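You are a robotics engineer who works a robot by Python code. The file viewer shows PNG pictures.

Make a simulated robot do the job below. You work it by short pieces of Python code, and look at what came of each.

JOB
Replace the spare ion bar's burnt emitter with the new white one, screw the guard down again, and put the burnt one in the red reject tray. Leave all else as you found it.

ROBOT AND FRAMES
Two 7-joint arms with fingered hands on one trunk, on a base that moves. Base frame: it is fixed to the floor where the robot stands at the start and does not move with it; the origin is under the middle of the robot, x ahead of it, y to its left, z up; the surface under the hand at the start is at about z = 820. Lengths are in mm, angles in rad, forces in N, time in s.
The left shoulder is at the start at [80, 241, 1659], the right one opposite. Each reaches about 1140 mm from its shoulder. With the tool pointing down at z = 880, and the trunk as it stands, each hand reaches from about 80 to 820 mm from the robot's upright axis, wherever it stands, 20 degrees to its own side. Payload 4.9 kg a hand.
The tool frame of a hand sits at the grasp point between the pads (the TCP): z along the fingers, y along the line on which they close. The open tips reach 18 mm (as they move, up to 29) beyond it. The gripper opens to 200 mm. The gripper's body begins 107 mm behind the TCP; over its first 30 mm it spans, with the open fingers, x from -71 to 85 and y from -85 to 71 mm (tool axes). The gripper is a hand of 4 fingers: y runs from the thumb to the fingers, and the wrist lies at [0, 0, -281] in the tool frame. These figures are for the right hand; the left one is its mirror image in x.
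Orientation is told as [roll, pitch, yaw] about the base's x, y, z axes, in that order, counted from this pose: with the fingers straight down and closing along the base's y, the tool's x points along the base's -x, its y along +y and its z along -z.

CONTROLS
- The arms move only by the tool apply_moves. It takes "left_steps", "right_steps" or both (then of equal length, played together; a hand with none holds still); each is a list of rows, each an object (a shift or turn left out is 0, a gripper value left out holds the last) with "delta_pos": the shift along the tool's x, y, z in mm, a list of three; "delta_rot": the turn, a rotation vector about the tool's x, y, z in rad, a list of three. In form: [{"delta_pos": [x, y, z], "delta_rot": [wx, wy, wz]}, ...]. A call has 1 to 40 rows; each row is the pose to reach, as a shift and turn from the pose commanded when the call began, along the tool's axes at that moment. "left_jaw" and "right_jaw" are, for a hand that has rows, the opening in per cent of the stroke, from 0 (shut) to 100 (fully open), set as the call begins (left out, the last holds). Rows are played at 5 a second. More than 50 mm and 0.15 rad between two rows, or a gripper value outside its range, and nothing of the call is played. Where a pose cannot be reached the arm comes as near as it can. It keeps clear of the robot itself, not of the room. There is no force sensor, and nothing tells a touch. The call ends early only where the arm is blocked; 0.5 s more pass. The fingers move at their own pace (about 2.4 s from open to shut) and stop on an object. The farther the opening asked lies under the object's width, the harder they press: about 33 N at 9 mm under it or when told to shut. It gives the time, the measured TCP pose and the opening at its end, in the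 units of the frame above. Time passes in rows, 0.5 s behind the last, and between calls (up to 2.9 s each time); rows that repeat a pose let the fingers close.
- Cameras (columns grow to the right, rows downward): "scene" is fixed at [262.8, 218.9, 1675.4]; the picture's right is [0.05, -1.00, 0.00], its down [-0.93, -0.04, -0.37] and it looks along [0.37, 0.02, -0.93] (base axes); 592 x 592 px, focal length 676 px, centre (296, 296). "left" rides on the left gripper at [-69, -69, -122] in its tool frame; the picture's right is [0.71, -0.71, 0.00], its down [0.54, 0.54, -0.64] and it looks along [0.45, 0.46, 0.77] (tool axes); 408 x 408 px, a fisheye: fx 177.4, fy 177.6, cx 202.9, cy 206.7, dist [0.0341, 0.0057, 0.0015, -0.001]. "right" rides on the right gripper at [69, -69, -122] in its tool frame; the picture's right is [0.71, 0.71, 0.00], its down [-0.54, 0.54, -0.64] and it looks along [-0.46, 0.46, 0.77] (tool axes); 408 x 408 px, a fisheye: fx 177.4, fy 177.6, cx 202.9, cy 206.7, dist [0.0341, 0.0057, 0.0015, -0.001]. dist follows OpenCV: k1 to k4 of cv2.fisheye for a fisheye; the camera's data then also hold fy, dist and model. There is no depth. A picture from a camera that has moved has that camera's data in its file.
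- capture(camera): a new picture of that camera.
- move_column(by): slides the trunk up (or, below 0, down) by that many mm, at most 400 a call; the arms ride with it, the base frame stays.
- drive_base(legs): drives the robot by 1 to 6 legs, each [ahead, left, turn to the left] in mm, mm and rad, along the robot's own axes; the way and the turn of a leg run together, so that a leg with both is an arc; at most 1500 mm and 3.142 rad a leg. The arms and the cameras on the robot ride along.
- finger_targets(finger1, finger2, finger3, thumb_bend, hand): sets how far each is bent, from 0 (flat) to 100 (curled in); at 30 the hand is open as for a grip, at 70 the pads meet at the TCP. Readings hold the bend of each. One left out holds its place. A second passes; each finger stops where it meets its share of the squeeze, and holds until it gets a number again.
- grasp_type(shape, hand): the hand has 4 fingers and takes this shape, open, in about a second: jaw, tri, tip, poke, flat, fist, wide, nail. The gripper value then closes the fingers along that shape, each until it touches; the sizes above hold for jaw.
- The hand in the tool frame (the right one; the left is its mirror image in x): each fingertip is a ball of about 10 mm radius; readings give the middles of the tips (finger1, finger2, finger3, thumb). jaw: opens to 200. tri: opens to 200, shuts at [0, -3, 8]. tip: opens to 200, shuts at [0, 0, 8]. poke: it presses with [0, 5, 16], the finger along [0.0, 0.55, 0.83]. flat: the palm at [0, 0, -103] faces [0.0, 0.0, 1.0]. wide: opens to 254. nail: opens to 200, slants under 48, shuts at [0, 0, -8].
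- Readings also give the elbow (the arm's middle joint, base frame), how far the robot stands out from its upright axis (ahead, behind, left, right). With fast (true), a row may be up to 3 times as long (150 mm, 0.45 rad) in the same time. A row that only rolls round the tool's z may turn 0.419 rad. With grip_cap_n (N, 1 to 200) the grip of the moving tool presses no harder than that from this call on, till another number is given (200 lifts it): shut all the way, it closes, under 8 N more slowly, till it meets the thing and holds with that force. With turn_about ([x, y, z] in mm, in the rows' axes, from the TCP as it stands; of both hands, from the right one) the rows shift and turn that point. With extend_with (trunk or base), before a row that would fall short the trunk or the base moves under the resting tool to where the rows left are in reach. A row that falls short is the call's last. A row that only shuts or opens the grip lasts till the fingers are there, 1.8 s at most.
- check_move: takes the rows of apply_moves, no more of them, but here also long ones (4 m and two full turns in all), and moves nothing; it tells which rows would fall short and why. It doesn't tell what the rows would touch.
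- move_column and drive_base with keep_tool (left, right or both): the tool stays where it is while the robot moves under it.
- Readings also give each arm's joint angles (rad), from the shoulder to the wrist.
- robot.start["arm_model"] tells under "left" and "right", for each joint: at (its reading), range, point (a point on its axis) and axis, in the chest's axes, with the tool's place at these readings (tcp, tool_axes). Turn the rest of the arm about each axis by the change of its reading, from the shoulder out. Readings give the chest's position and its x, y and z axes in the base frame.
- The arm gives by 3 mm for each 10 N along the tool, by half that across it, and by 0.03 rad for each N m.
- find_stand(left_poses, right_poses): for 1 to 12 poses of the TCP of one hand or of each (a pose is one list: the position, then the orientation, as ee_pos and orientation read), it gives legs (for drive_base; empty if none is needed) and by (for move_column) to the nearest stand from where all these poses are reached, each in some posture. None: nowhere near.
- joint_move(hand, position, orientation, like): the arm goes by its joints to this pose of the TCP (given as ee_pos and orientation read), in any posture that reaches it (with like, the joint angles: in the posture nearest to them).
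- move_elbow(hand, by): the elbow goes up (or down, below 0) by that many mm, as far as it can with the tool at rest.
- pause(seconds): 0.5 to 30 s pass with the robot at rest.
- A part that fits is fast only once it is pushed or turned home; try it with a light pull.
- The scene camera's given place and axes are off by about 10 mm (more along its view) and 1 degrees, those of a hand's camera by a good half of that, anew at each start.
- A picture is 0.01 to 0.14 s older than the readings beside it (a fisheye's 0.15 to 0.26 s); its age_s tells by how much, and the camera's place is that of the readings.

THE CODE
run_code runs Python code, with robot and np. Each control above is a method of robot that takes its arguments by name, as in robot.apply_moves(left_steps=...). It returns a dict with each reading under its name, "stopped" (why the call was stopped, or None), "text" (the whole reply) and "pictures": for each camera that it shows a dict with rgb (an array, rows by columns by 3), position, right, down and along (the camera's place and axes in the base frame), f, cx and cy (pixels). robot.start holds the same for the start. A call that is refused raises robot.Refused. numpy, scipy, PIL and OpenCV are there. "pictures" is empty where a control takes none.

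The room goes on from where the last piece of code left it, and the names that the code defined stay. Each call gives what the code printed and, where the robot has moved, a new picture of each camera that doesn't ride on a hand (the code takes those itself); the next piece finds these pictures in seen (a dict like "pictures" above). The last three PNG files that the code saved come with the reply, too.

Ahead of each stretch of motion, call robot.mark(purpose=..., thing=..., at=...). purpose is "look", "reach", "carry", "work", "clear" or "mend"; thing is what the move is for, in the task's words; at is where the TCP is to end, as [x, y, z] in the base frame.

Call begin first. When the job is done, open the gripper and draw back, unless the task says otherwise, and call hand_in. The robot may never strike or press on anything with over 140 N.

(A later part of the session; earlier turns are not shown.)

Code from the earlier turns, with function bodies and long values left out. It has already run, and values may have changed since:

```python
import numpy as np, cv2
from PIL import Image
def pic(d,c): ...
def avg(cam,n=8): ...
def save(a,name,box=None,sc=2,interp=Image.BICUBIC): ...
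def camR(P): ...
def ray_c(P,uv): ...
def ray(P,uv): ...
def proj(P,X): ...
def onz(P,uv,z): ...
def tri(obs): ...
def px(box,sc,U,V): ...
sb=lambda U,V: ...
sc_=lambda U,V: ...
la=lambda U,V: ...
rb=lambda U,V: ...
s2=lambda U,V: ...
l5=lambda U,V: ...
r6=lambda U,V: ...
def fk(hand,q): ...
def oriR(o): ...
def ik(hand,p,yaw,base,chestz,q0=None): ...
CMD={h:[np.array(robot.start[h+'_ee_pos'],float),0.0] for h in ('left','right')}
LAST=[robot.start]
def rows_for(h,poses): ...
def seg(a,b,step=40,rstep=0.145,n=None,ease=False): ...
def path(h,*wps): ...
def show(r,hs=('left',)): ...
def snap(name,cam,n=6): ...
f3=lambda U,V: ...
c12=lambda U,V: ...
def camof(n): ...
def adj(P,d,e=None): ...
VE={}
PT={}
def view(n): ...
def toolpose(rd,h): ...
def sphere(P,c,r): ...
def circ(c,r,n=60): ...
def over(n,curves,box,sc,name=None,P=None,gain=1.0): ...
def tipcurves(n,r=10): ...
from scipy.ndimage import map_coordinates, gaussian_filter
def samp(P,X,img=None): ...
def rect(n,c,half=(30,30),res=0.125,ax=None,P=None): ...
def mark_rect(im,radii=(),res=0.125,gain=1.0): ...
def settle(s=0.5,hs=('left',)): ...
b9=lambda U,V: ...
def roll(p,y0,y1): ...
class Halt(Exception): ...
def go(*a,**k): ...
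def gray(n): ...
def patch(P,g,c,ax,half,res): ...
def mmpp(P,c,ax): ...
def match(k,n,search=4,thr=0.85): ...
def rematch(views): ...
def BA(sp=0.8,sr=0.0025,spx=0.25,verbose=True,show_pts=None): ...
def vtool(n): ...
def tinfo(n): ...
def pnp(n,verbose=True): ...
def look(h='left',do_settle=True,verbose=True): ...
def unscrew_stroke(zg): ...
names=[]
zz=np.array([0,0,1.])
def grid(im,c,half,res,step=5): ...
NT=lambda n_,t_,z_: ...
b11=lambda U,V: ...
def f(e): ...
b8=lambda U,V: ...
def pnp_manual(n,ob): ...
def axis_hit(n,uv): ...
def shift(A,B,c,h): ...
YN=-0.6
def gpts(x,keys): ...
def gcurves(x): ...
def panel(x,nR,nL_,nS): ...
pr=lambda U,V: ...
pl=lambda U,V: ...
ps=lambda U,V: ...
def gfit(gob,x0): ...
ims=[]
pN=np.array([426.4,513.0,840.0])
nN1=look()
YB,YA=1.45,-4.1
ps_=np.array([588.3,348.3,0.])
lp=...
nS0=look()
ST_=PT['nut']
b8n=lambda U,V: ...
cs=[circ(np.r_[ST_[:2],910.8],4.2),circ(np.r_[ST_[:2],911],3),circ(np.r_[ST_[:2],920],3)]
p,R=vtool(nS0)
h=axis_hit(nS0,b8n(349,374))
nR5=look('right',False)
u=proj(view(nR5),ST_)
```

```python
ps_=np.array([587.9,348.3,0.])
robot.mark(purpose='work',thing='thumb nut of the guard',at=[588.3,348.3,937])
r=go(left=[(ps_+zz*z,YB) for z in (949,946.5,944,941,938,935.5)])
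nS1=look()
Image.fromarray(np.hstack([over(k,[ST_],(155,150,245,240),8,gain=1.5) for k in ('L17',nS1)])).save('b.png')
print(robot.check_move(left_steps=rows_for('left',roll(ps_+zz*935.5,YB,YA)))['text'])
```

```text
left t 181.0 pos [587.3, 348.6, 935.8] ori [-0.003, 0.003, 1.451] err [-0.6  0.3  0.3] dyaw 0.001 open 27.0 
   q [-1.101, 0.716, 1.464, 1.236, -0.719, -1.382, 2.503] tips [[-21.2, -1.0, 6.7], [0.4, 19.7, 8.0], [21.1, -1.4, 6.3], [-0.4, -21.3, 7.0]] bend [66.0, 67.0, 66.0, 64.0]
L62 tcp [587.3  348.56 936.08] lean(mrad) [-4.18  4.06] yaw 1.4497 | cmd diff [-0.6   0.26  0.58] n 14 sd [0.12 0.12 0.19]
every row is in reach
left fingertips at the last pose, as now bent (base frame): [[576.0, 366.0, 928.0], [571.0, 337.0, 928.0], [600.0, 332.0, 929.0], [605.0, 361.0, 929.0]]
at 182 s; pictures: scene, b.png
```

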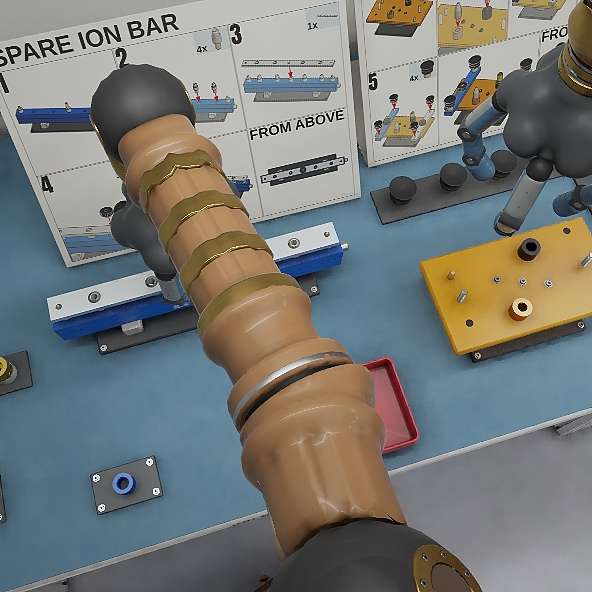

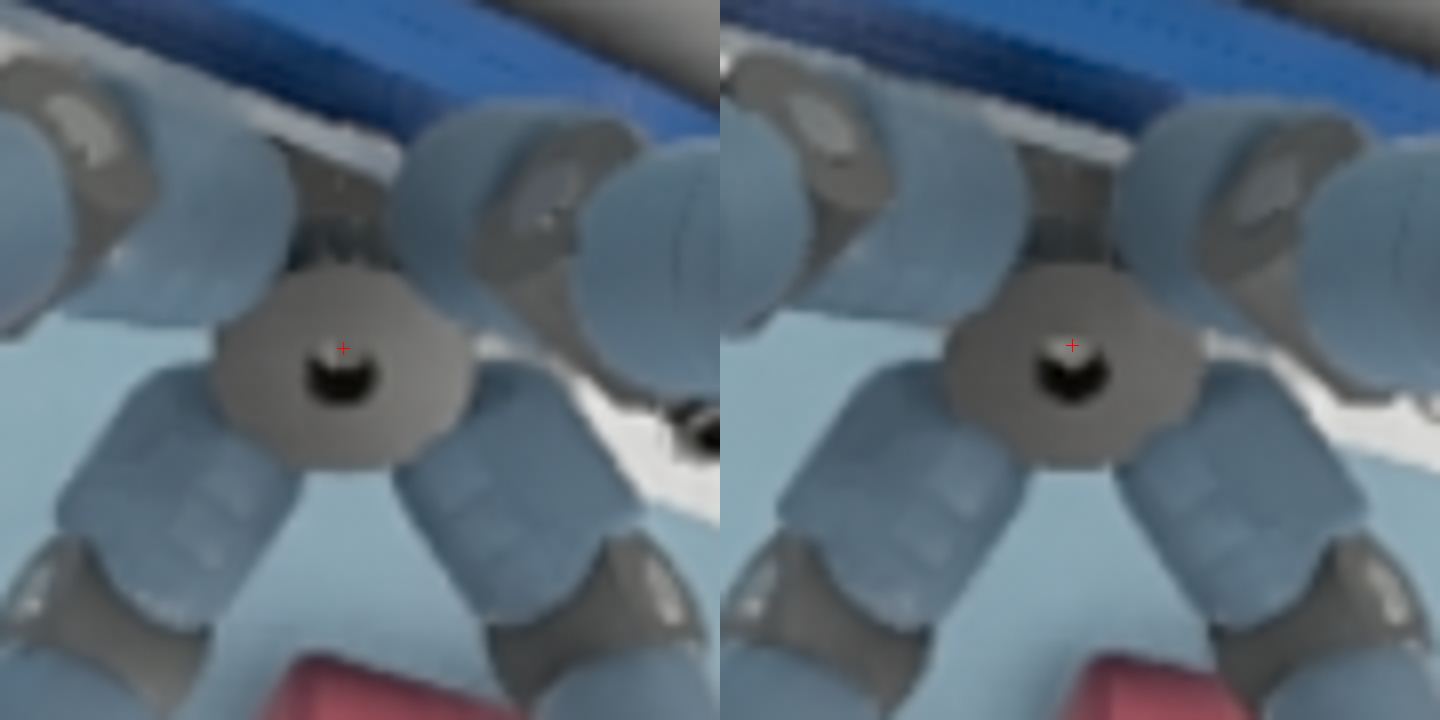

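```python
ps_=np.array([588.3,348.3,0.]); P=lambda z:ps_+zz*z
r=go(left=[(P(933),YB-0.1)]+roll(P(933),YB-0.1,YA))
nS2=look()
r=go(left=[(P(935.5),YA),(P(937.8),YA)])
nS3=look()
Image.fromarray(np.hstack([over(k,[ST_],(160,155,240,235),7,gain=1.5) for k in (nS1,nS2,nS3)])).save('b.png')
```

```text
left t 185.3 pos [588.7, 347.2, 934.3] ori [-0.002, 0.001, 2.182] err [ 0.4 -1.1  1.3] dyaw -0.001 open 26.7 
   q [-0.579, 0.37, 0.339, 1.223, -0.122, -1.569, -2.616] tips [[-21.2, -1.0, 6.7], [0.2, 21.4, 6.7], [21.1, -1.4, 6.3], [-0.5, -21.0, 6.6]] bend [66.0, 66.0, 66.0, 64.0]
L63 tcp [588.33 347.7  934.38] lean(mrad) [-2.12 -1.6 ] yaw 2.1836 | cmd diff [ 0.03 -0.6   1.38] n 21 sd [0.08 0.1  0.09]
left t 186.7 pos [587.7, 349.2, 936.6] ori [-0.002, 0.003, 2.182] err [-0.6  0.9 -1.2] dyaw -0.001 open 27.3 
   q [-0.581, 0.365, 0.339, 1.234, -0.119, -1.574, -2.615] tips [[-21.2, -1.0, 6.7], [0.4, 19.8, 6.7], [21.1, -1.4, 6.3], [-0.5, -21.0, 6.6]] bend [66.0, 66.0, 66.0, 64.0]
L64 tcp [587.79 347.79 935.18] lean(mrad) [-1.82 -0.46] yaw 2.1830 | cmd diff [-0.51 -0.51 -2.62] n 21 sd [0.08 0.09 0.08]
at 187 s; pictures: scene, b.png
```

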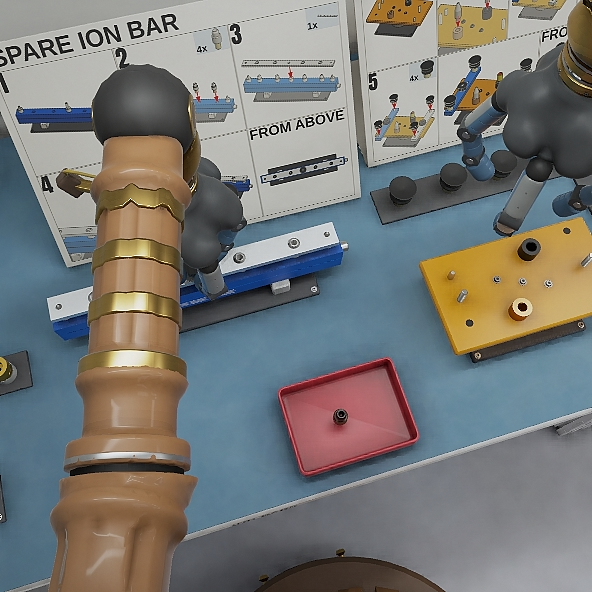

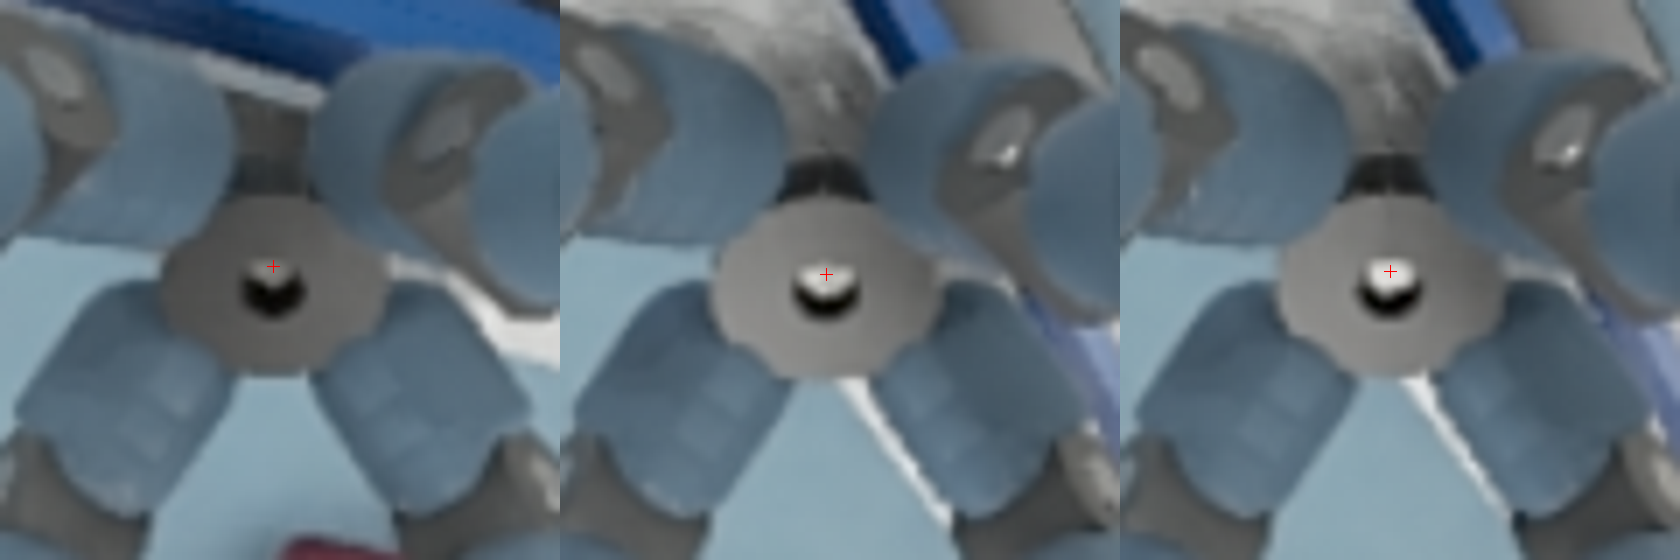

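```python
def rewind_grip(zg,cap=15,jaw=8):
    go(left=[(P(938),CMD['left'][1])]+roll(P(938),CMD['left'][1],YB)+[(P(zg),YB)],left_jaw=23,quiet=True)
    print('rewound',LAST[0]['left_fingertips'],LAST[0]['left_joint angles'])
    go(left=[(P(zg),YB)]*2,left_jaw=jaw,grip_cap_n=cap,quiet=True)
ns=[]
for zg in (934.3,933.1):
    robot.mark(purpose='work',thing='thumb nut of the guard',at=P(zg-1.2).tolist())
    rewind_grip(zg)
    go(left=[(P(zg-1.2),YB-0.1)]+roll(P(zg-1.2),YB-0.1,YA))
    ns.append(look())
Image.fromarray(np.hstack([over(k,[ST_],(160,155,240,235),7,gain=1.5) for k in ns+['L5']])).save('b.png')
```

```text
rewound [[-32.8, -0.2, 7.6], [-0.5, 32.3, 7.4], [33.9, 0.6, 7.9], [-0.1, -33.1, 7.9]] [-1.098, 0.71, 1.457, 1.227, -0.716, -1.377, 2.515]
left t 197.7 pos [587.7, 347.7, 931.6] ori [0.001, -0.005, 2.176] err [-0.6 -0.6 -1.5] dyaw -0.007 open 28.5 
   q [-0.574, 0.368, 0.328, 1.218, -0.119, -1.566, -2.618] tips [[-20.4, -0.7, 7.4], [0.3, 21.0, 4.6], [20.9, 0.5, 5.5], [0.0, -20.5, 7.9]] bend [66.0, 66.0, 66.0, 64.0]
L65 tcp [588.02 347.7  931.36] lean(mrad) [ 1.44 -2.01] yaw 2.1802 | cmd diff [-0.28 -0.6  -1.74] n 22 sd [0.08 0.09 0.08]
rewound [[-31.5, 0.2, 8.6], [0.2, 32.3, 7.2], [32.3, 0.0, 8.2], [0.0, -32.6, 7.2]] [-1.094, 0.71, 1.452, 1.22, -0.714, -1.375, 2.515]
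left t 207.6 pos [588.4, 348.4, 932.4] ori [0.0, 0.001, 2.178] err [0.1 0.1 0.5] dyaw -0.005 open 28.1 
   q [-0.578, 0.37, 0.337, 1.215, -0.12, -1.562, -2.618] tips [[-21.6, -0.6, 6.7], [-0.2, 20.7, 6.9], [20.5, -0.5, 6.1], [0.2, -21.0, 7.0]] bend [66.0, 66.0, 66.0, 64.0]
L66 tcp [588.19 347.64 930.88] lean(mrad) [ 1.75 -2.95] yaw 2.1787 | cmd diff [-0.11 -0.66 -1.02] n 22 sd [0.08 0.09 0.08]
at 208 s; pictures: scene, b.png
```

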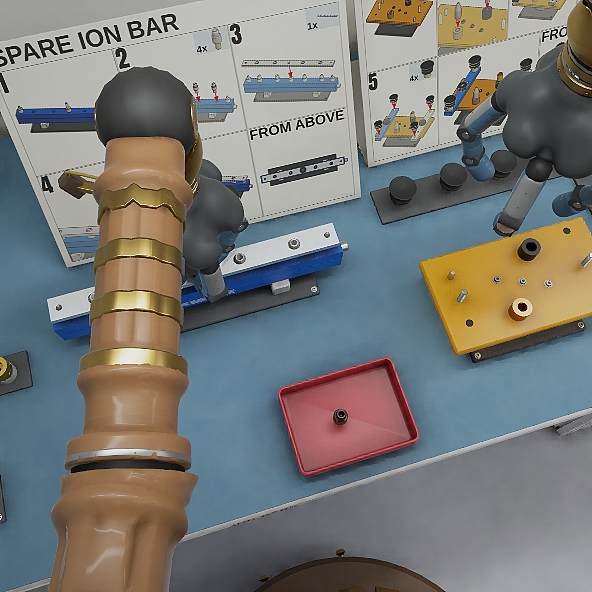

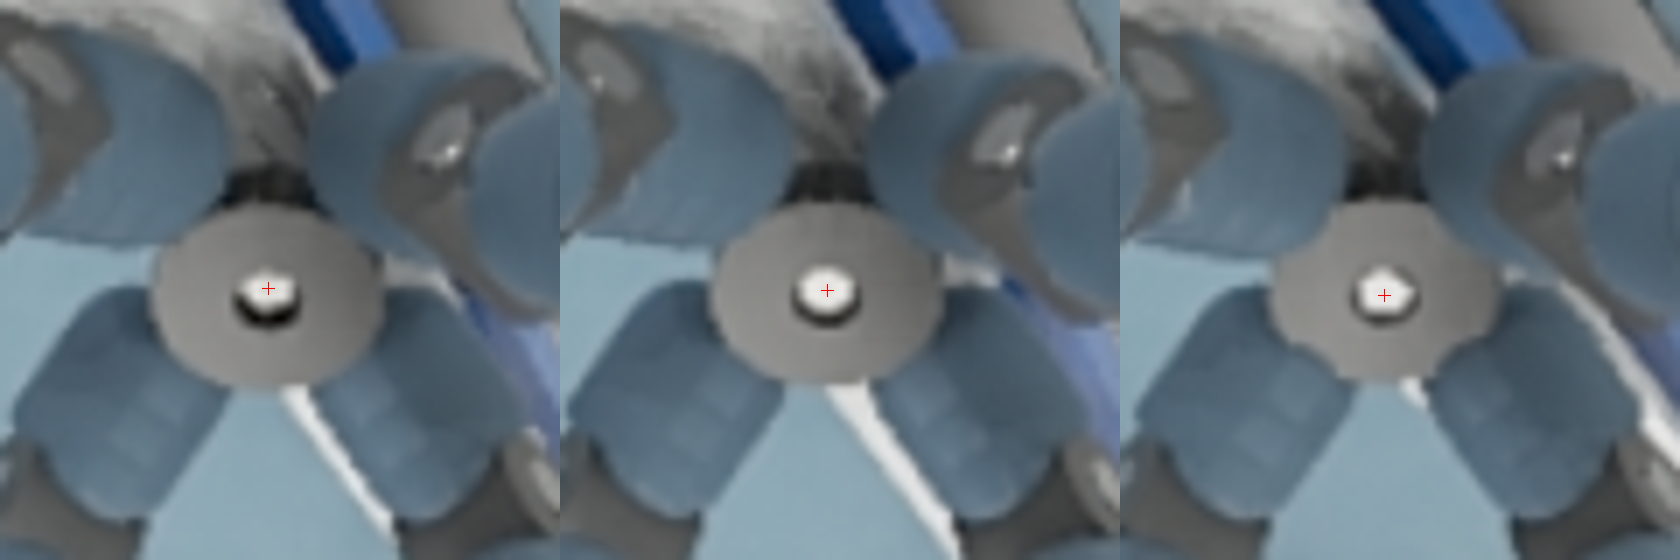

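```python
zg=932.6
robot.mark(purpose='work',thing='thumb nut of the guard',at=P(zg-0.5).tolist())
rewind_grip(zg,cap=33)
def twist(r):
    t=np.array(r['left_fingertips']); c=t[:,:2].mean(0); d=t[:,:2]-c; nom=np.array([[-1,0],[0,1],[1,0],[0,-1]])
    return float(np.mean(np.arctan2(nom[:,0]*d[:,1]-nom[:,1]*d[:,0],(nom*d).sum(1))))
ns=[]; y=YB
for k in range(4):
    y2=max(y-1.4,YA)
    rows=[(P(zg-0.5),v) for v in (y-0.14,)]+[(P(zg-0.5),v) for v in np.linspace(y-0.14,y2,5)[1:]]
    r=go(left=rows,quiet=True); y=y2
    n=look(); ns.append(n); print('  yaw cmd',round(y,3),'twist',round(twist(LAST[0]),3),LAST[0]['left_fingertips'])
    if abs(twist(LAST[0]))>0.08: break
Image.fromarray(np.hstack([over(k,[ST_],(165,160,235,230),5.7,gain=1.5) for k in ns])).save('b.png')
```

```text
rewound [[-33.0, -1.2, 8.1], [0.0, 32.0, 7.4], [33.6, 0.1, 8.2], [-0.2, -31.7, 8.4]] [-1.091, 0.702, 1.438, 1.22, -0.702, -1.384, 2.527]
L67 tcp [591.28 347.93 932.65] lean(mrad) [-5.73  3.51] yaw 0.0495 | cmd diff [ 2.98 -0.37  0.55] n 13 sd [0.13 0.14 0.25]
  yaw cmd 0.05 twist -0.083 [[-17.6, 1.5, 5.8], [4.1, 20.5, 6.7], [24.2, -0.8, 8.3], [-0.5, -20.4, 6.7]]
at 215 s; pictures: scene, b.png
```

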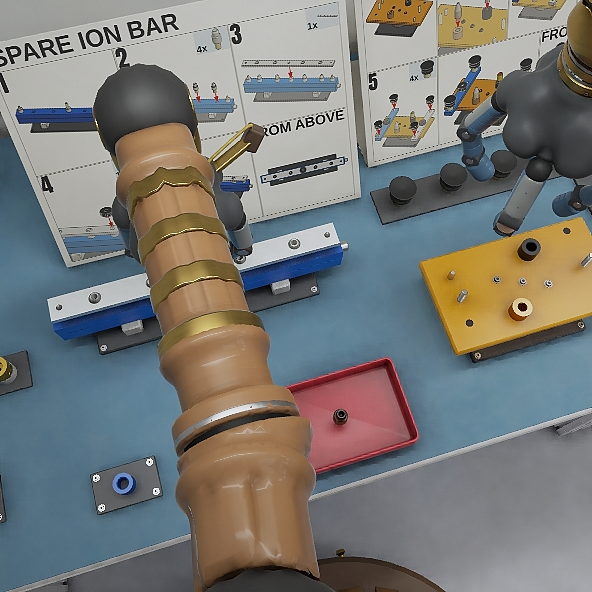

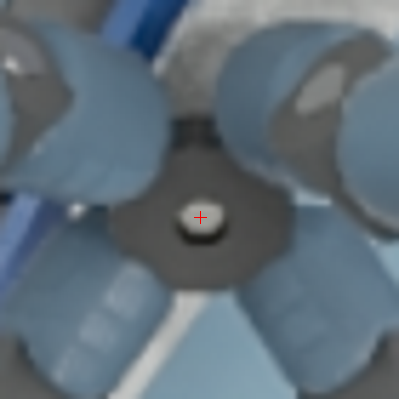

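```python
ns=[]
for k in range(3):
    y2=max(y-0.7,YA)
    r=go(left=[(P(zg-0.5),v) for v in np.linspace(y,y2,4)[1:]],quiet=True); y=y2
    n=look(); ns.append(n); p,R=vtool(n); lag=(np.arctan2(-R[1,0],-R[0,0])-y+np.pi)%(2*np.pi)-np.pi
    print('  yaw cmd',round(y,3),'lag',round(lag,4),'twist',round(twist(LAST[0]),3),LAST[0]['left_fingertips'])
    if abs(twist(LAST[0]))>0.22 or lag>0.015: break
Image.fromarray(np.hstack([over(k,[ST_],(165,160,235,230),7,gain=1.5) for k in ns])).save('b.png')
```

```text
L68 tcp [590.56 344.74 931.91] lean(mrad) [2.33 1.46] yaw -0.6560 | cmd diff [ 2.26 -3.56 -0.19] n 13 sd [0.13 0.14 0.12]
  yaw cmd -0.65 lag -0.006 twist -0.212 [[-15.6, 2.3, 4.3], [5.9, 22.7, 6.4], [23.2, -8.7, 8.0], [-0.4, -19.4, 6.9]]
L69 tcp [581.96 348.93 930.22] lean(mrad) [11.86  0.04] yaw -1.3521 | cmd diff [-6.34  0.63 -1.88] n 20 sd [0.13 0.11 0.11]
  yaw cmd -1.35 lag -0.0021 twist 0.589 [[-10.7, -13.7, 1.5], [-17.9, 17.5, 3.5], [18.7, 10.4, 6.6], [-0.1, -15.7, 4.9]]
at 219 s; pictures: scene, b.png
```

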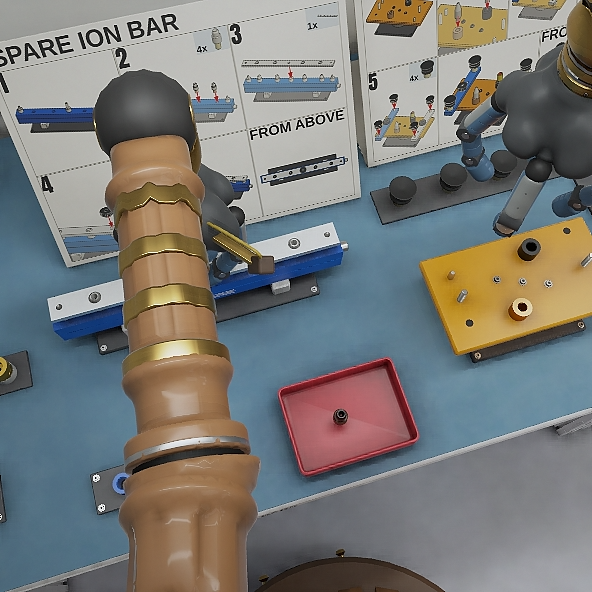

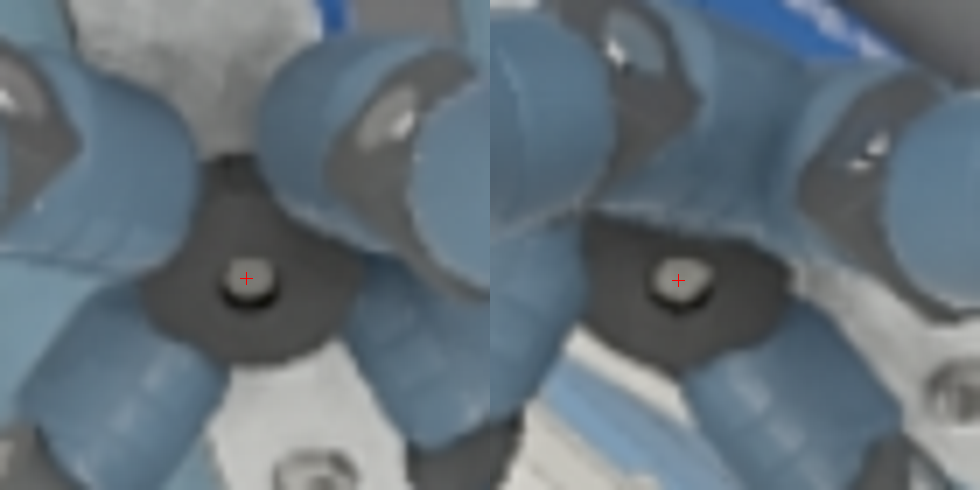

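```python
robot.mark(purpose='mend',thing='thumb nut of the guard',at=P(938).tolist())
r=go(left=[(P(933),y),(P(935),y),(P(938),y)],left_jaw=26)
nT=look(); show(LAST[0])
def nutrect(ns,zs):
    return np.vstack([np.hstack([mark_rect(rect(n,[ST_[0],ST_[1],z],(18,18),res=0.1),(14.6,4),res=0.1,gain=1.6) for n in ns]) for z in zs])
Image.fromarray(nutrect(['L4','L3','L6',nT],(927.2,928.2))).save('a.png')
over(nT,[ST_],(140,130,260,250),8,'b.png',gain=1.5)
```

```text
left t 220.5 pos [587.9, 348.7, 938.1] ori [-0.005, -0.004, -1.35] err [-0.4  0.4  0.1] dyaw 0.0 open 52.6 
   q [-0.878, 0.45, 0.829, 1.23, -0.325, -1.548, -0.019] tips [[-36.0, -0.2, 8.3], [0.6, 36.4, 7.9], [35.9, -0.4, 7.4], [0.2, -36.2, 7.9]] bend [60.0, 60.0, 60.0, 60.0]
L70 tcp [587.68 348.73 936.81] lean(mrad) [1.69 2.62] yaw -1.3500 | cmd diff [-0.62  0.43 -1.19] n 21 sd [0.12 0.1  0.12]
left t 221.0 pos [588.1, 349.2, 938.1] ori [-0.005, -0.004, -1.35] err [-0.2  0.9  0.1] dyaw 0.0 open 52.6 
   q [-0.876, 0.452, 0.827, 1.229, -0.325, -1.548, -0.019] tips [[-36.0, -0.2, 8.3], [0.6, 36.4, 7.9], [35.9, -0.4, 7.4], [0.2, -36.2, 7.9]] bend [60.0, 60.0, 60.0, 60.0]
at 221 s; pictures: scene, a.png, b.png
```

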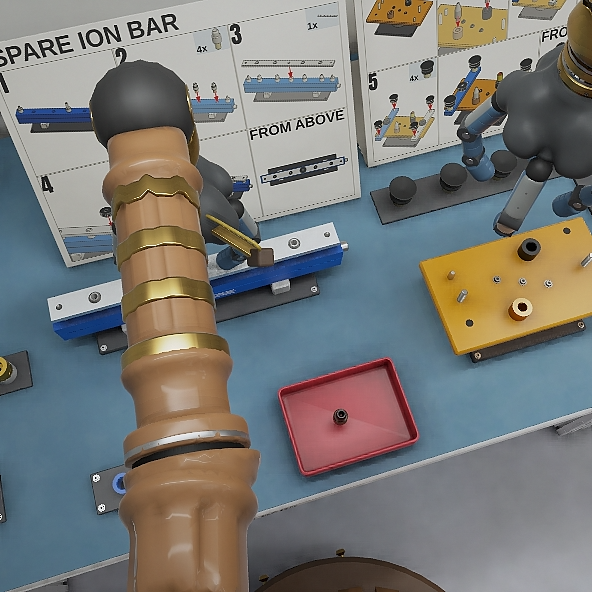

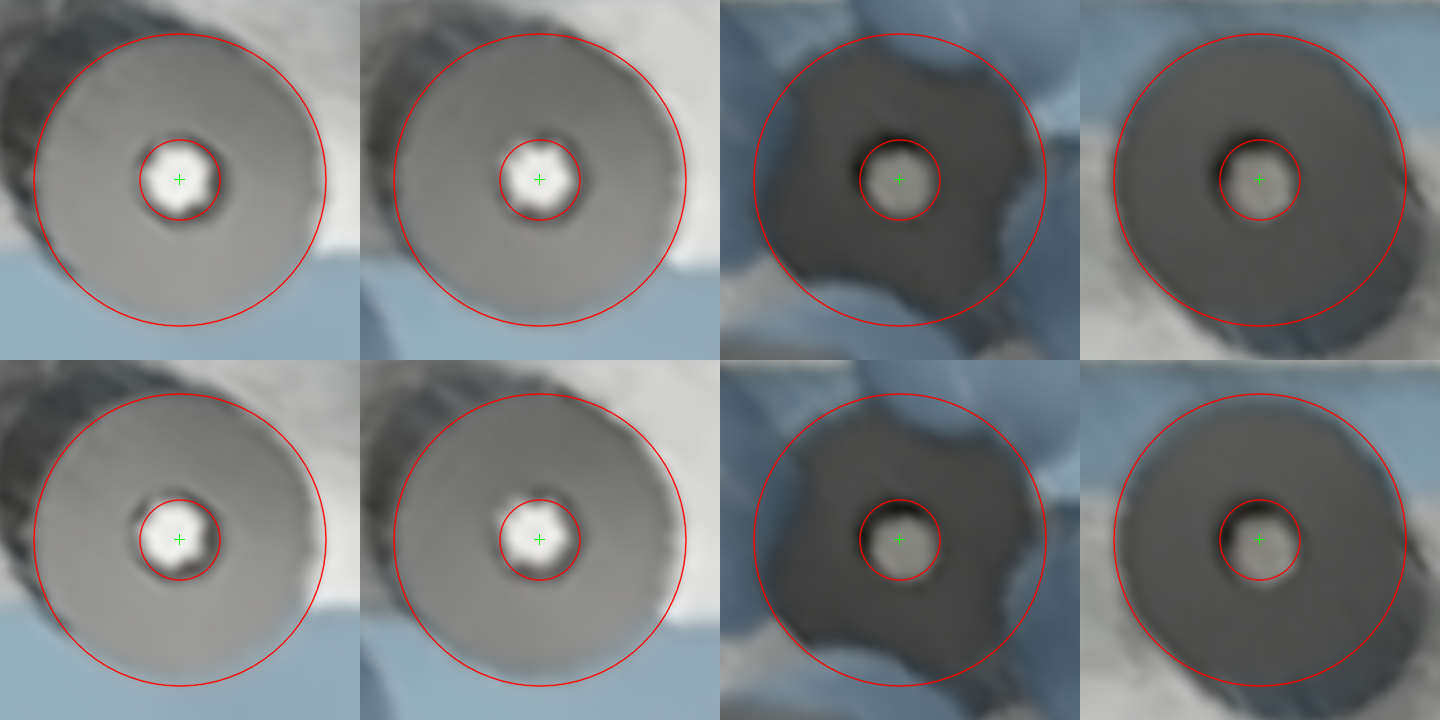

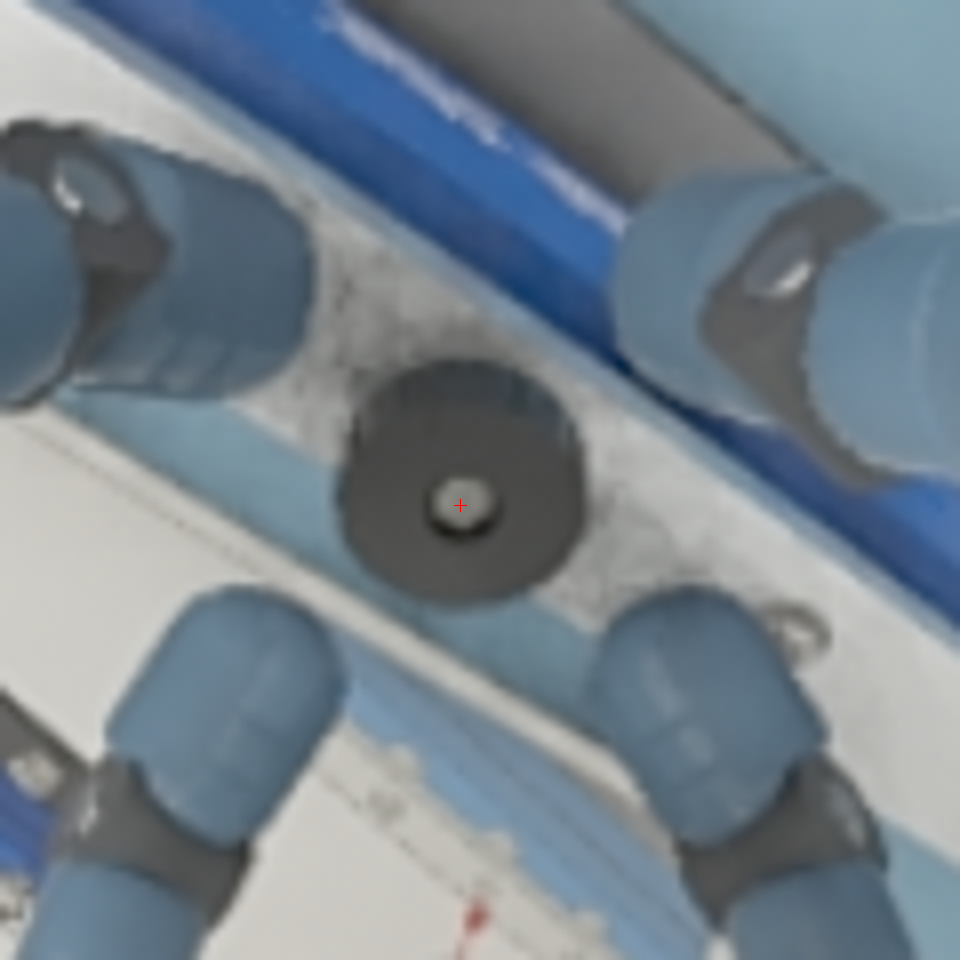

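```python
robot.mark(purpose='work',thing='thumb nut of the guard',at=P(932).tolist())
Y0=0.6; zg=932.8
go(left=roll(P(938),y,Y0)+[(P(zg),Y0)],left_jaw=23,quiet=True)
go(left=[(P(zg),Y0)]*2,left_jaw=8,grip_cap_n=17,quiet=True); y=Y0
ns=[]
def turn(dy,z):
    global y
    y2=max(y-dy,-4.2); n_=int(np.ceil((y-y2)/0.3))
    rows=[(P(z),v) for v in np.linspace(y,y2,n_+1)[1:]]
    if abs(z-CMD['left'][0][2])>1e-6: rows=[(P(z),y-0.1)]+rows
    go(left=rows,quiet=True); y=y2
    n=look(); ns.append(n); p,R=vtool(n); lag=(np.arctan2(-R[1,0],-R[0,0])-y+np.pi)%(2*np.pi)-np.pi; tw=twist(LAST[0])
    print('  yaw cmd',round(y,3),'lag',round(lag,4),'twist',round(tw,3),LAST[0]['left_fingertips']); return lag,tw
for dy in (1.8,0.7,0.7,0.7,0.7):
    lag,tw=turn(dy,zg-0.5)
    if abs(tw)>0.12 or lag>0.01: break
Image.fromarray(np.hstack([over(k,[ST_],(165,160,235,230),5.7,gain=1.5) for k in ns[-4:]])).save('b.png')
```

```text
L71 tcp [586.68 349.1  931.55] lean(mrad) [1.32 0.9 ] yaw -1.1971 | cmd diff [-1.62  0.8  -0.75] n 18 sd [0.13 0.12 0.1 ]
  yaw cmd -1.2 lag 0.0029 twist 0.058 [[-21.5, -3.5, 6.9], [-3.8, 21.8, 7.3], [20.1, -3.1, 8.1], [0.7, -20.5, 6.5]]
L72 tcp [587.43 349.47 931.28] lean(mrad) [ 1.75 -4.45] yaw -1.8981 | cmd diff [-0.87  1.17 -1.02] n 10 sd [0.22 0.24 0.24]
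  yaw cmd -1.9 lag 0.0019 twist 0.028 [[-20.7, -1.0, 7.2], [-3.1, 21.9, 6.9], [20.2, -2.4, 7.7], [0.7, -20.5, 6.5]]
L73 tcp [588.5  348.65 930.88] lean(mrad) [ 0.17 -4.19] yaw -2.5942 | cmd diff [ 0.2   0.35 -1.42] n 12 sd [0.19 0.19 0.26]
  yaw cmd -2.6 lag 0.0058 twist 0.055 [[-21.2, -0.6, 7.5], [1.4, 20.9, 7.2], [21.5, 4.9, 7.1], [0.7, -20.5, 6.5]]
L74 tcp [588.53 348.18 931.2 ] lean(mrad) [ 0.62 -2.62] yaw 2.9880 | cmd diff [ 0.23 -0.12 -1.1 ] n 13 sd [0.16 0.12 0.22]
  yaw cmd -3.3 lag 0.0048 twist -0.01 [[-19.7, 0.9, 7.6], [2.4, 21.1, 5.4], [20.8, 2.1, 7.1], [0.3, -20.9, 5.7]]
L75 tcp [588.51 348.61 931.32] lean(mrad) [0.85 1.78] yaw 2.2845 | cmd diff [ 0.21  0.31 -0.98] n 19 sd [0.07 0.09 0.08]
  yaw cmd -4.0 lag 0.0013 twist 0.001 [[-19.7, 0.9, 7.6], [0.7, 20.3, 7.2], [21.2, 1.9, 6.8], [-0.2, -19.2, 5.8]]
at 233 s; pictures: scene, b.png
```

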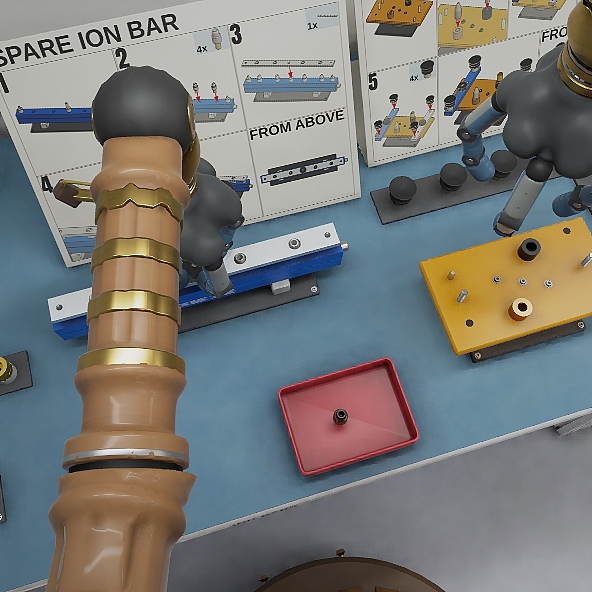

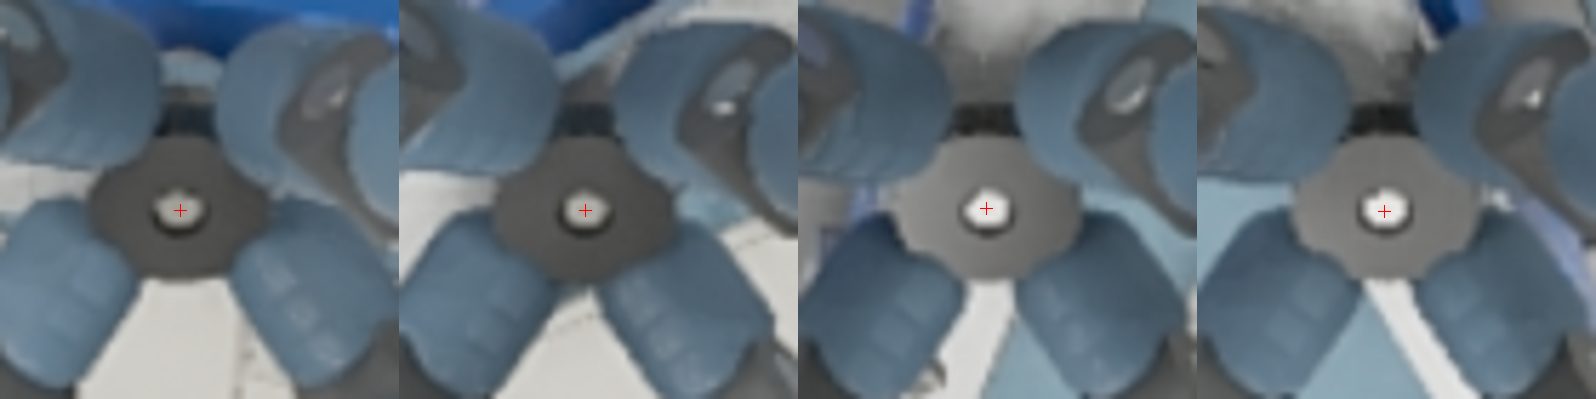

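```python
import matplotlib; matplotlib.use('Agg'); import matplotlib.pyplot as plt
def radial(n,z=927.2):
    d=ST_-view(n)['position']; d[2]=0; d/=np.linalg.norm(d); a_=np.cross(d,zz)
    return rect(n,[ST_[0],ST_[1],z],(22,22),res=0.1,ax=(a_,d))
names=['L4','L5','L66','L65','L74','L75']
ims=[radial(n) for n in names]
Image.fromarray(np.vstack([np.hstack([mark_rect(i,(14.6,),res=0.1,gain=1.5) for i in ims[:3]]),np.hstack([mark_rect(i,(14.6,),res=0.1,gain=1.5) for i in ims[3:]])])).save('a.png')
plt.figure(figsize=(14,6))
for n,i in zip(names,ims):
    pr_=i[:,205:235].mean((1,2)); plt.plot(np.arange(-22,22,0.1)+0.05,pr_/pr_[290:330].mean(),label=n)
plt.legend(); plt.grid(); plt.xticks(range(-22,23,2)); plt.savefig('b.png'); plt.close()
```

```text
Traceback (most recent call last):
  File "code79", line 2, in <module>
    import matplotlib; matplotlib.use('Agg'); import matplotlib.pyplot as plt
    ^^^^^^^^^^^^^^^^^
ModuleNotFoundError: No module named 'matplotlib'
at 233 s; pictures: none, as the robot has not moved
```

```python
def radial(n,z=927.2):
    d=ST_-view(n)['position']; d[2]=0; d/=np.linalg.norm(d); a_=np.cross(d,zz)
    return rect(n,[ST_[0],ST_[1],z],(22,22),res=0.1,ax=(a_,d))
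names=['L4','L5','L66','L65','L74','L75']
ims=[radial(n) for n in names]
Image.fromarray(np.vstack([np.hstack([mark_rect(i,(14.6,),res=0.1,gain=1.5) for i in ims[:3]]),np.hstack([mark_rect(i,(14.6,),res=0.1,gain=1.5) for i in ims[3:]])])).save('a.png')
def edges(n):
    i=radial(n); s=np.arange(-22,22,0.1)+0.05; pr_=i[:,208:232].mean((1,2)); d=np.gradient(gaussian_filter(pr_,2))
    def e(a,b,sg):
        m=(s>a)&(s<b); w=np.clip(sg*d[m]-0.5*(sg*d[m]).max(),0,None); return float((s[m]*w).sum()/w.sum())
    return np.array([e(-17,-11,1),e(-5,-1,1),e(1,4,-1),e(3.5,8,1)])
for n in ['L4','L5','L14','L63','L65','L66','L74','L75']: print(n,'near rim, stud near, stud far, hole far',edges(n))
```

```text
L4 near rim, stud near, stud far, hole far [-14.06  -3.16   2.62   5.15]
L5 near rim, stud near, stud far, hole far [-14.1   -3.38   2.42   4.99]
L14 near rim, stud near, stud far, hole far [-12.74  -2.24   2.55   6.38]
L63 near rim, stud near, stud far, hole far [-11.95  -1.45   3.15   7.26]
L65 near rim, stud near, stud far, hole far [-12.69  -1.81   2.73   6.48]
L66 near rim, stud near, stud far, hole far [-13.13  -3.19   3.13   5.98]
L74 near rim, stud near, stud far, hole far [-13.51  -3.04   3.03   5.63]
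L75 near rim, stud near, stud far, hole far [-14.05  -3.55   2.54   4.93]
at 233 s; pictures: a.png
```

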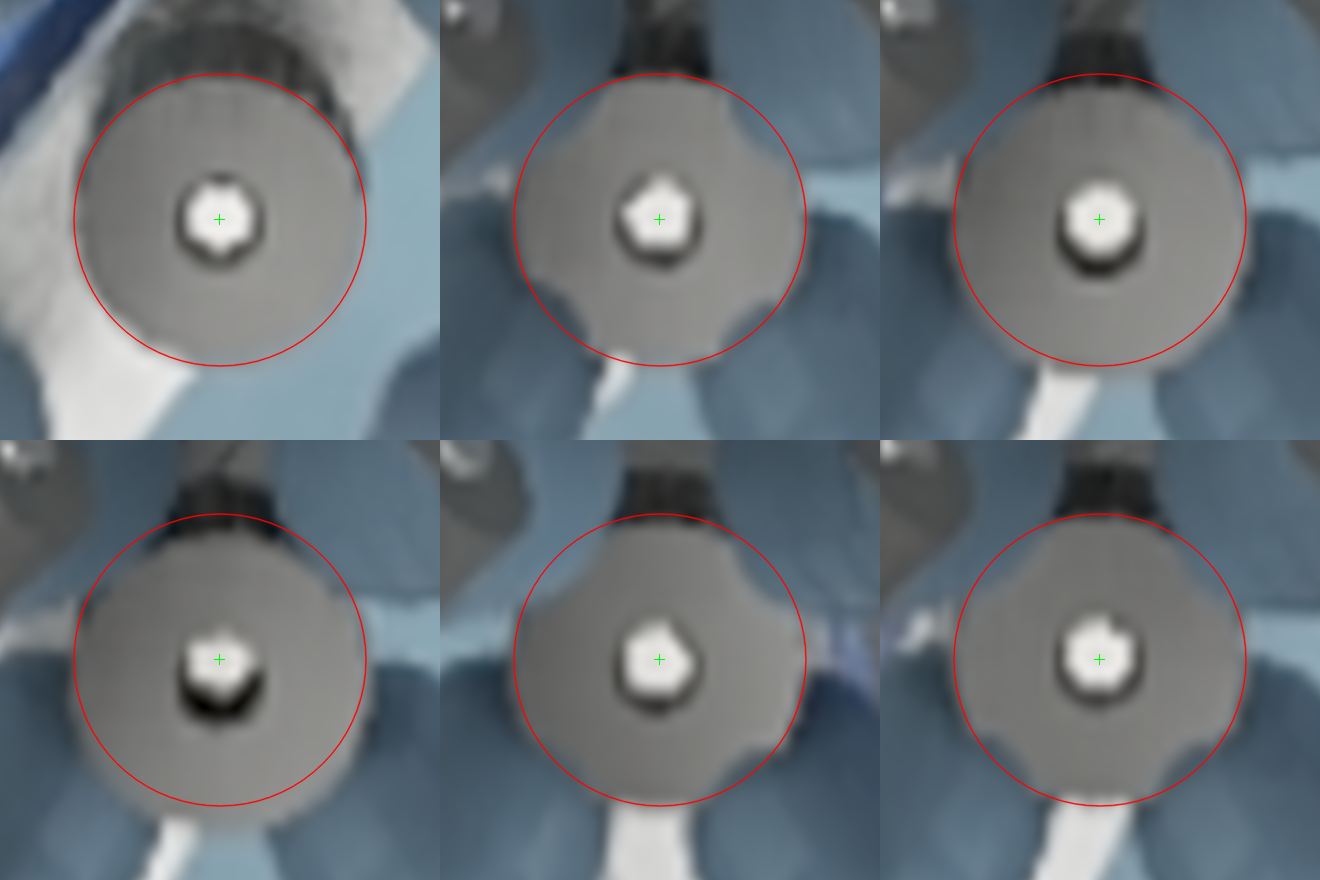

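```python
snap('L75b','left',30); VE['L75b']=VE['L75']
def knurl(n,world=True,half=0.9):
    P_=view(n); d=P_['position']-ST_; a0=np.arctan2(d[1],d[0])
    th=a0+np.linspace(-half,half,360); z=np.linspace(929,914,120); TH,Z=np.meshgrid(th,z)
    X=np.stack([ST_[0]+14.4*np.cos(TH),ST_[1]+14.4*np.sin(TH),Z],-1); im=samp(P_,X).mean(2)
    return im,th
out=[]
for n in ['L4','L5','L70','L71','L72','L73','L74','L75b']:
    im,th=knurl(n); m=im[35:85,140:220]; lo,hi=m.mean()-12,m.mean()+12
    o=np.clip((im-lo)/(hi-lo)*255,0,255).astype(np.uint8); o=cv2.resize(o,None,fx=2,fy=2); cv2.putText(o,n+' %.3f'%th[180],(5,20),0,0.7,0,2); out.append(o)
Image.fromarray(np.vstack([np.hstack(out[i:i+2]) for i in range(0,8,2)])).save('a.png')
```

```text
at 233 s; pictures: a.png
```

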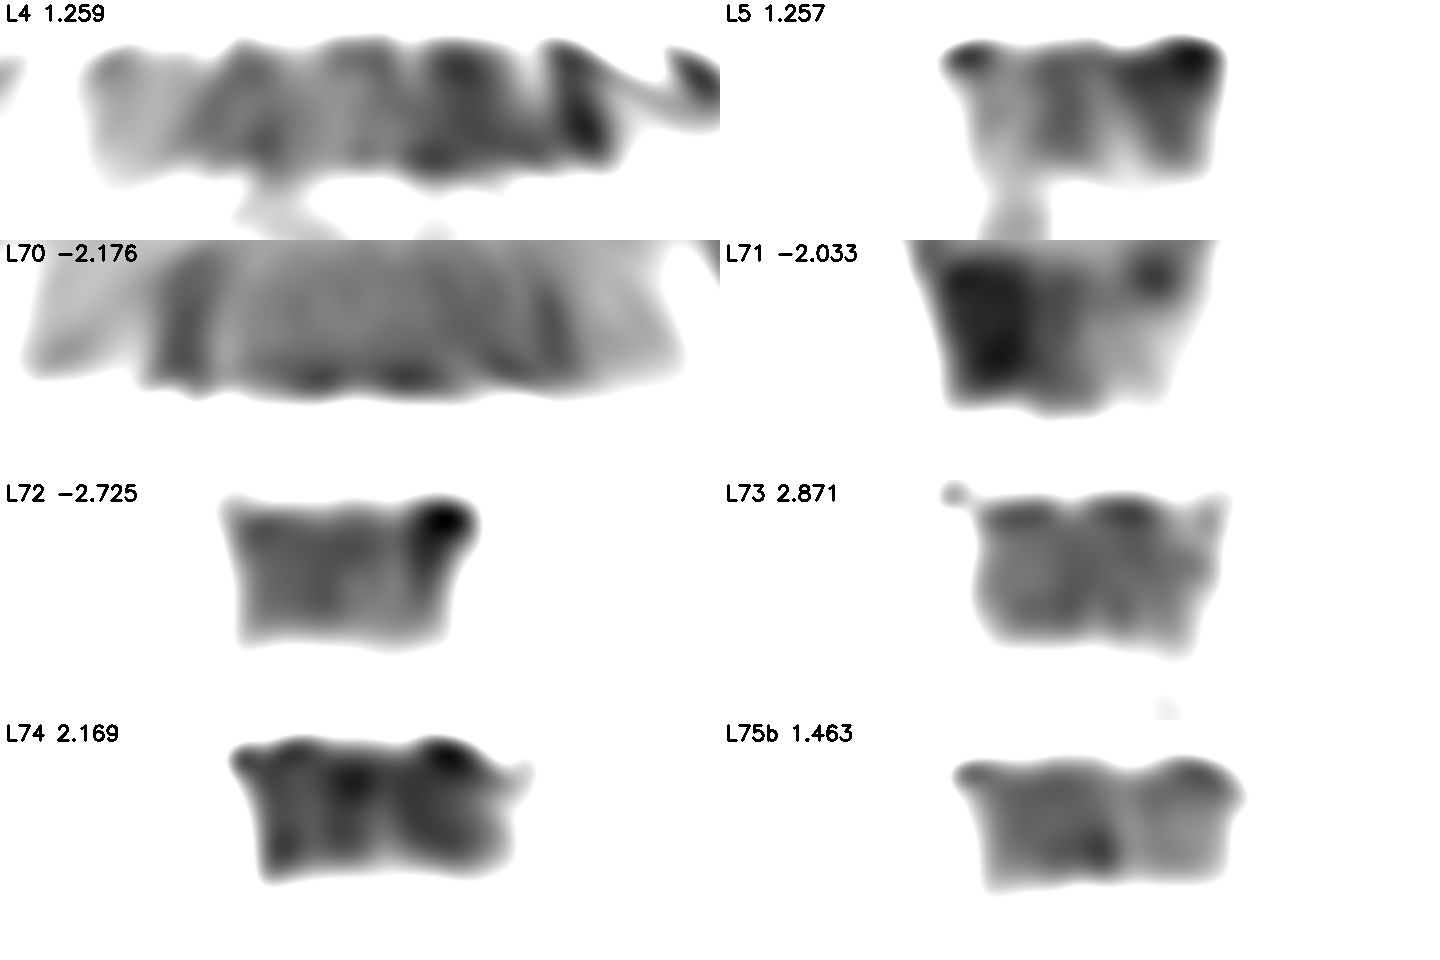

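```python
robot.mark(purpose='work',thing='thumb nut of the guard',at=P(932).tolist())
Y0=-0.3; zg=932.8
go(left=[(P(934),y),(P(938),y)]+roll(P(938),y,Y0)+[(P(zg),Y0)],left_jaw=23,quiet=True)
print(LAST[0]['left_fingertips'])
go(left=[(P(zg),Y0)]*2,left_jaw=8,grip_cap_n=17,quiet=True); y=Y0
ns=[]; n=look(); p,R=vtool(n); print('start lag',(np.arctan2(-R[1,0],-R[0,0])-y+np.pi)%(2*np.pi)-np.pi,'twist',twist(LAST[0]))
for dy in (0.6,0.6,0.6,0.6,0.6):
    lag,tw=turn(dy,zg)
    if abs(tw)>0.12 or lag>0.012: break
Image.fromarray(np.hstack([over(k,[ST_],(165,160,235,230),5.7,gain=1.5) for k in ns[-4:]])).save('b.png')
```

```text
[[-33.7, 0.1, 7.1], [-0.3, 32.0, 7.9], [32.5, -0.5, 8.5], [0.2, -32.9, 8.5]]
L76 tcp [587.84 347.88 933.31] lean(mrad) [-0.22  5.69] yaw -0.2981 | cmd diff [-0.46 -0.42  0.51] n 10 sd [0.13 0.26 0.3 ]
start lag 0.0019012488633722846 twist 0.0012847166615499468
L77 tcp [588.41 348.38 932.55] lean(mrad) [0.8  3.45] yaw -0.8982 | cmd diff [ 0.11  0.08 -0.25] n 11 sd [0.17 0.14 0.12]
  yaw cmd -0.9 lag 0.0018 twist -0.032 [[-20.0, 0.9, 6.6], [0.6, 20.1, 5.5], [20.3, -1.0, 7.1], [-0.1, -20.2, 6.6]]
L78 tcp [588.13 348.09 932.5 ] lean(mrad) [1.85 0.14] yaw -1.4892 | cmd diff [-0.17 -0.21 -0.3 ] n 20 sd [0.13 0.13 0.12]
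  yaw cmd -1.5 lag 0.0108 twist -0.071 [[-20.1, 2.2, 5.5], [1.7, 21.8, 7.1], [21.2, -1.9, 6.5], [-0.1, -20.2, 6.6]]
L79 tcp [588.27 349.75 932.35] lean(mrad) [-5.37  0.98] yaw -2.0873 | cmd diff [-0.03  1.45 -0.45] n 10 sd [0.23 0.23 0.27]
  yaw cmd -2.1 lag 0.0127 twist 0.026 [[-22.0, 0.0, 6.5], [-1.0, 20.9, 7.5], [20.2, 1.3, 6.2], [-0.1, -19.9, 6.4]]
at 244 s; pictures: scene, b.png
```

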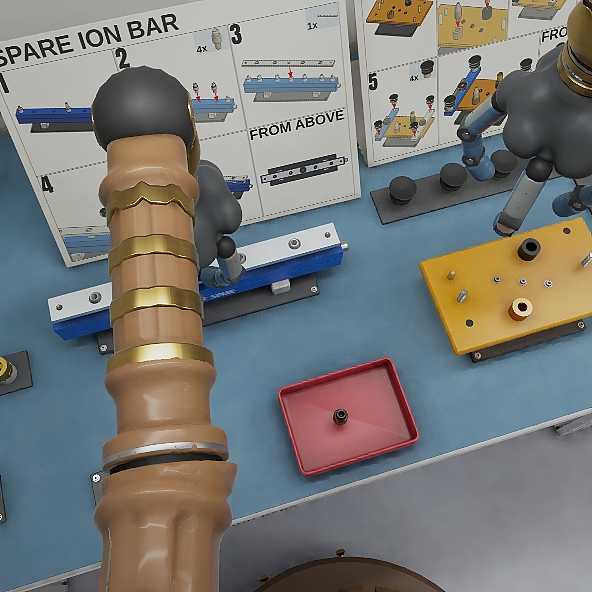

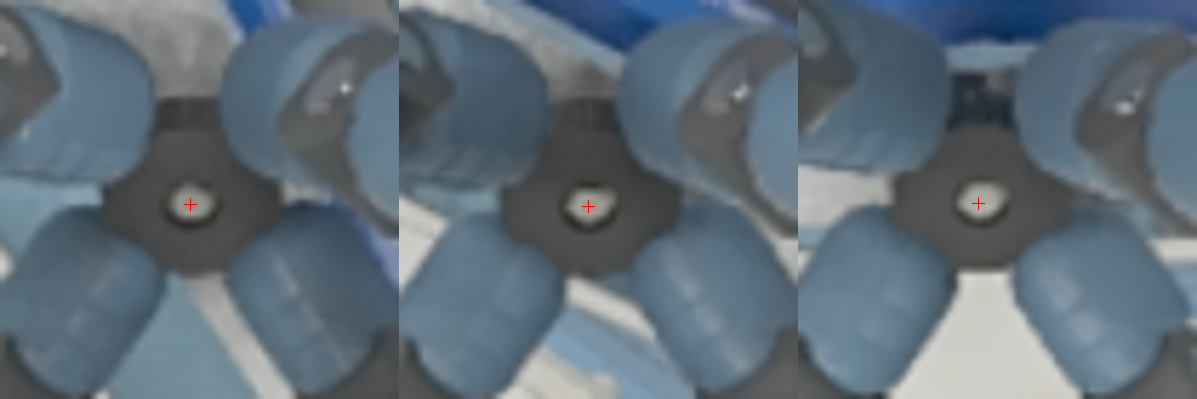

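```python
r=go(left=[(P(zg),y)]+[(P(zg),y-d) for d in (0.12,0.24,0.36,0.45)],left_jaw=7,grip_cap_n=27); y-=0.45
n=look(); p,R=vtool(n); print('lag',(np.arctan2(-R[1,0],-R[0,0])-y+np.pi)%(2*np.pi)-np.pi,'twist',twist(LAST[0]))
ns.append(n)
Image.fromarray(np.hstack([over(k,[ST_],(165,160,235,230),7,gain=1.5) for k in ('L73',ns[-2],n)])).save('b.png')
```

```text
left t 245.1 pos [588.5, 349.3, 932.5] ori [-0.001, 0.005, -2.535] err [ 0.2  1.  -0.3] dyaw 0.015 open 28.4 
   q [-0.747, 0.4, 0.602, 1.223, -0.223, -1.55, -1.129] tips [[-21.6, -2.0, 7.2], [5.1, 21.5, 6.0], [19.2, -2.7, 5.5], [0.2, -19.1, 6.2]] bend [66.0, 66.0, 67.0, 65.0]
L80 tcp [589.23 350.19 932.06] lean(mrad) [-4.52 -4.25] yaw -2.5310 | cmd diff [ 0.93  1.89 -0.74] n 11 sd [0.17 0.17 0.25]
lag 0.018990230019467536 twist -0.04233535498660399
at 246 s; pictures: scene, b.png
```

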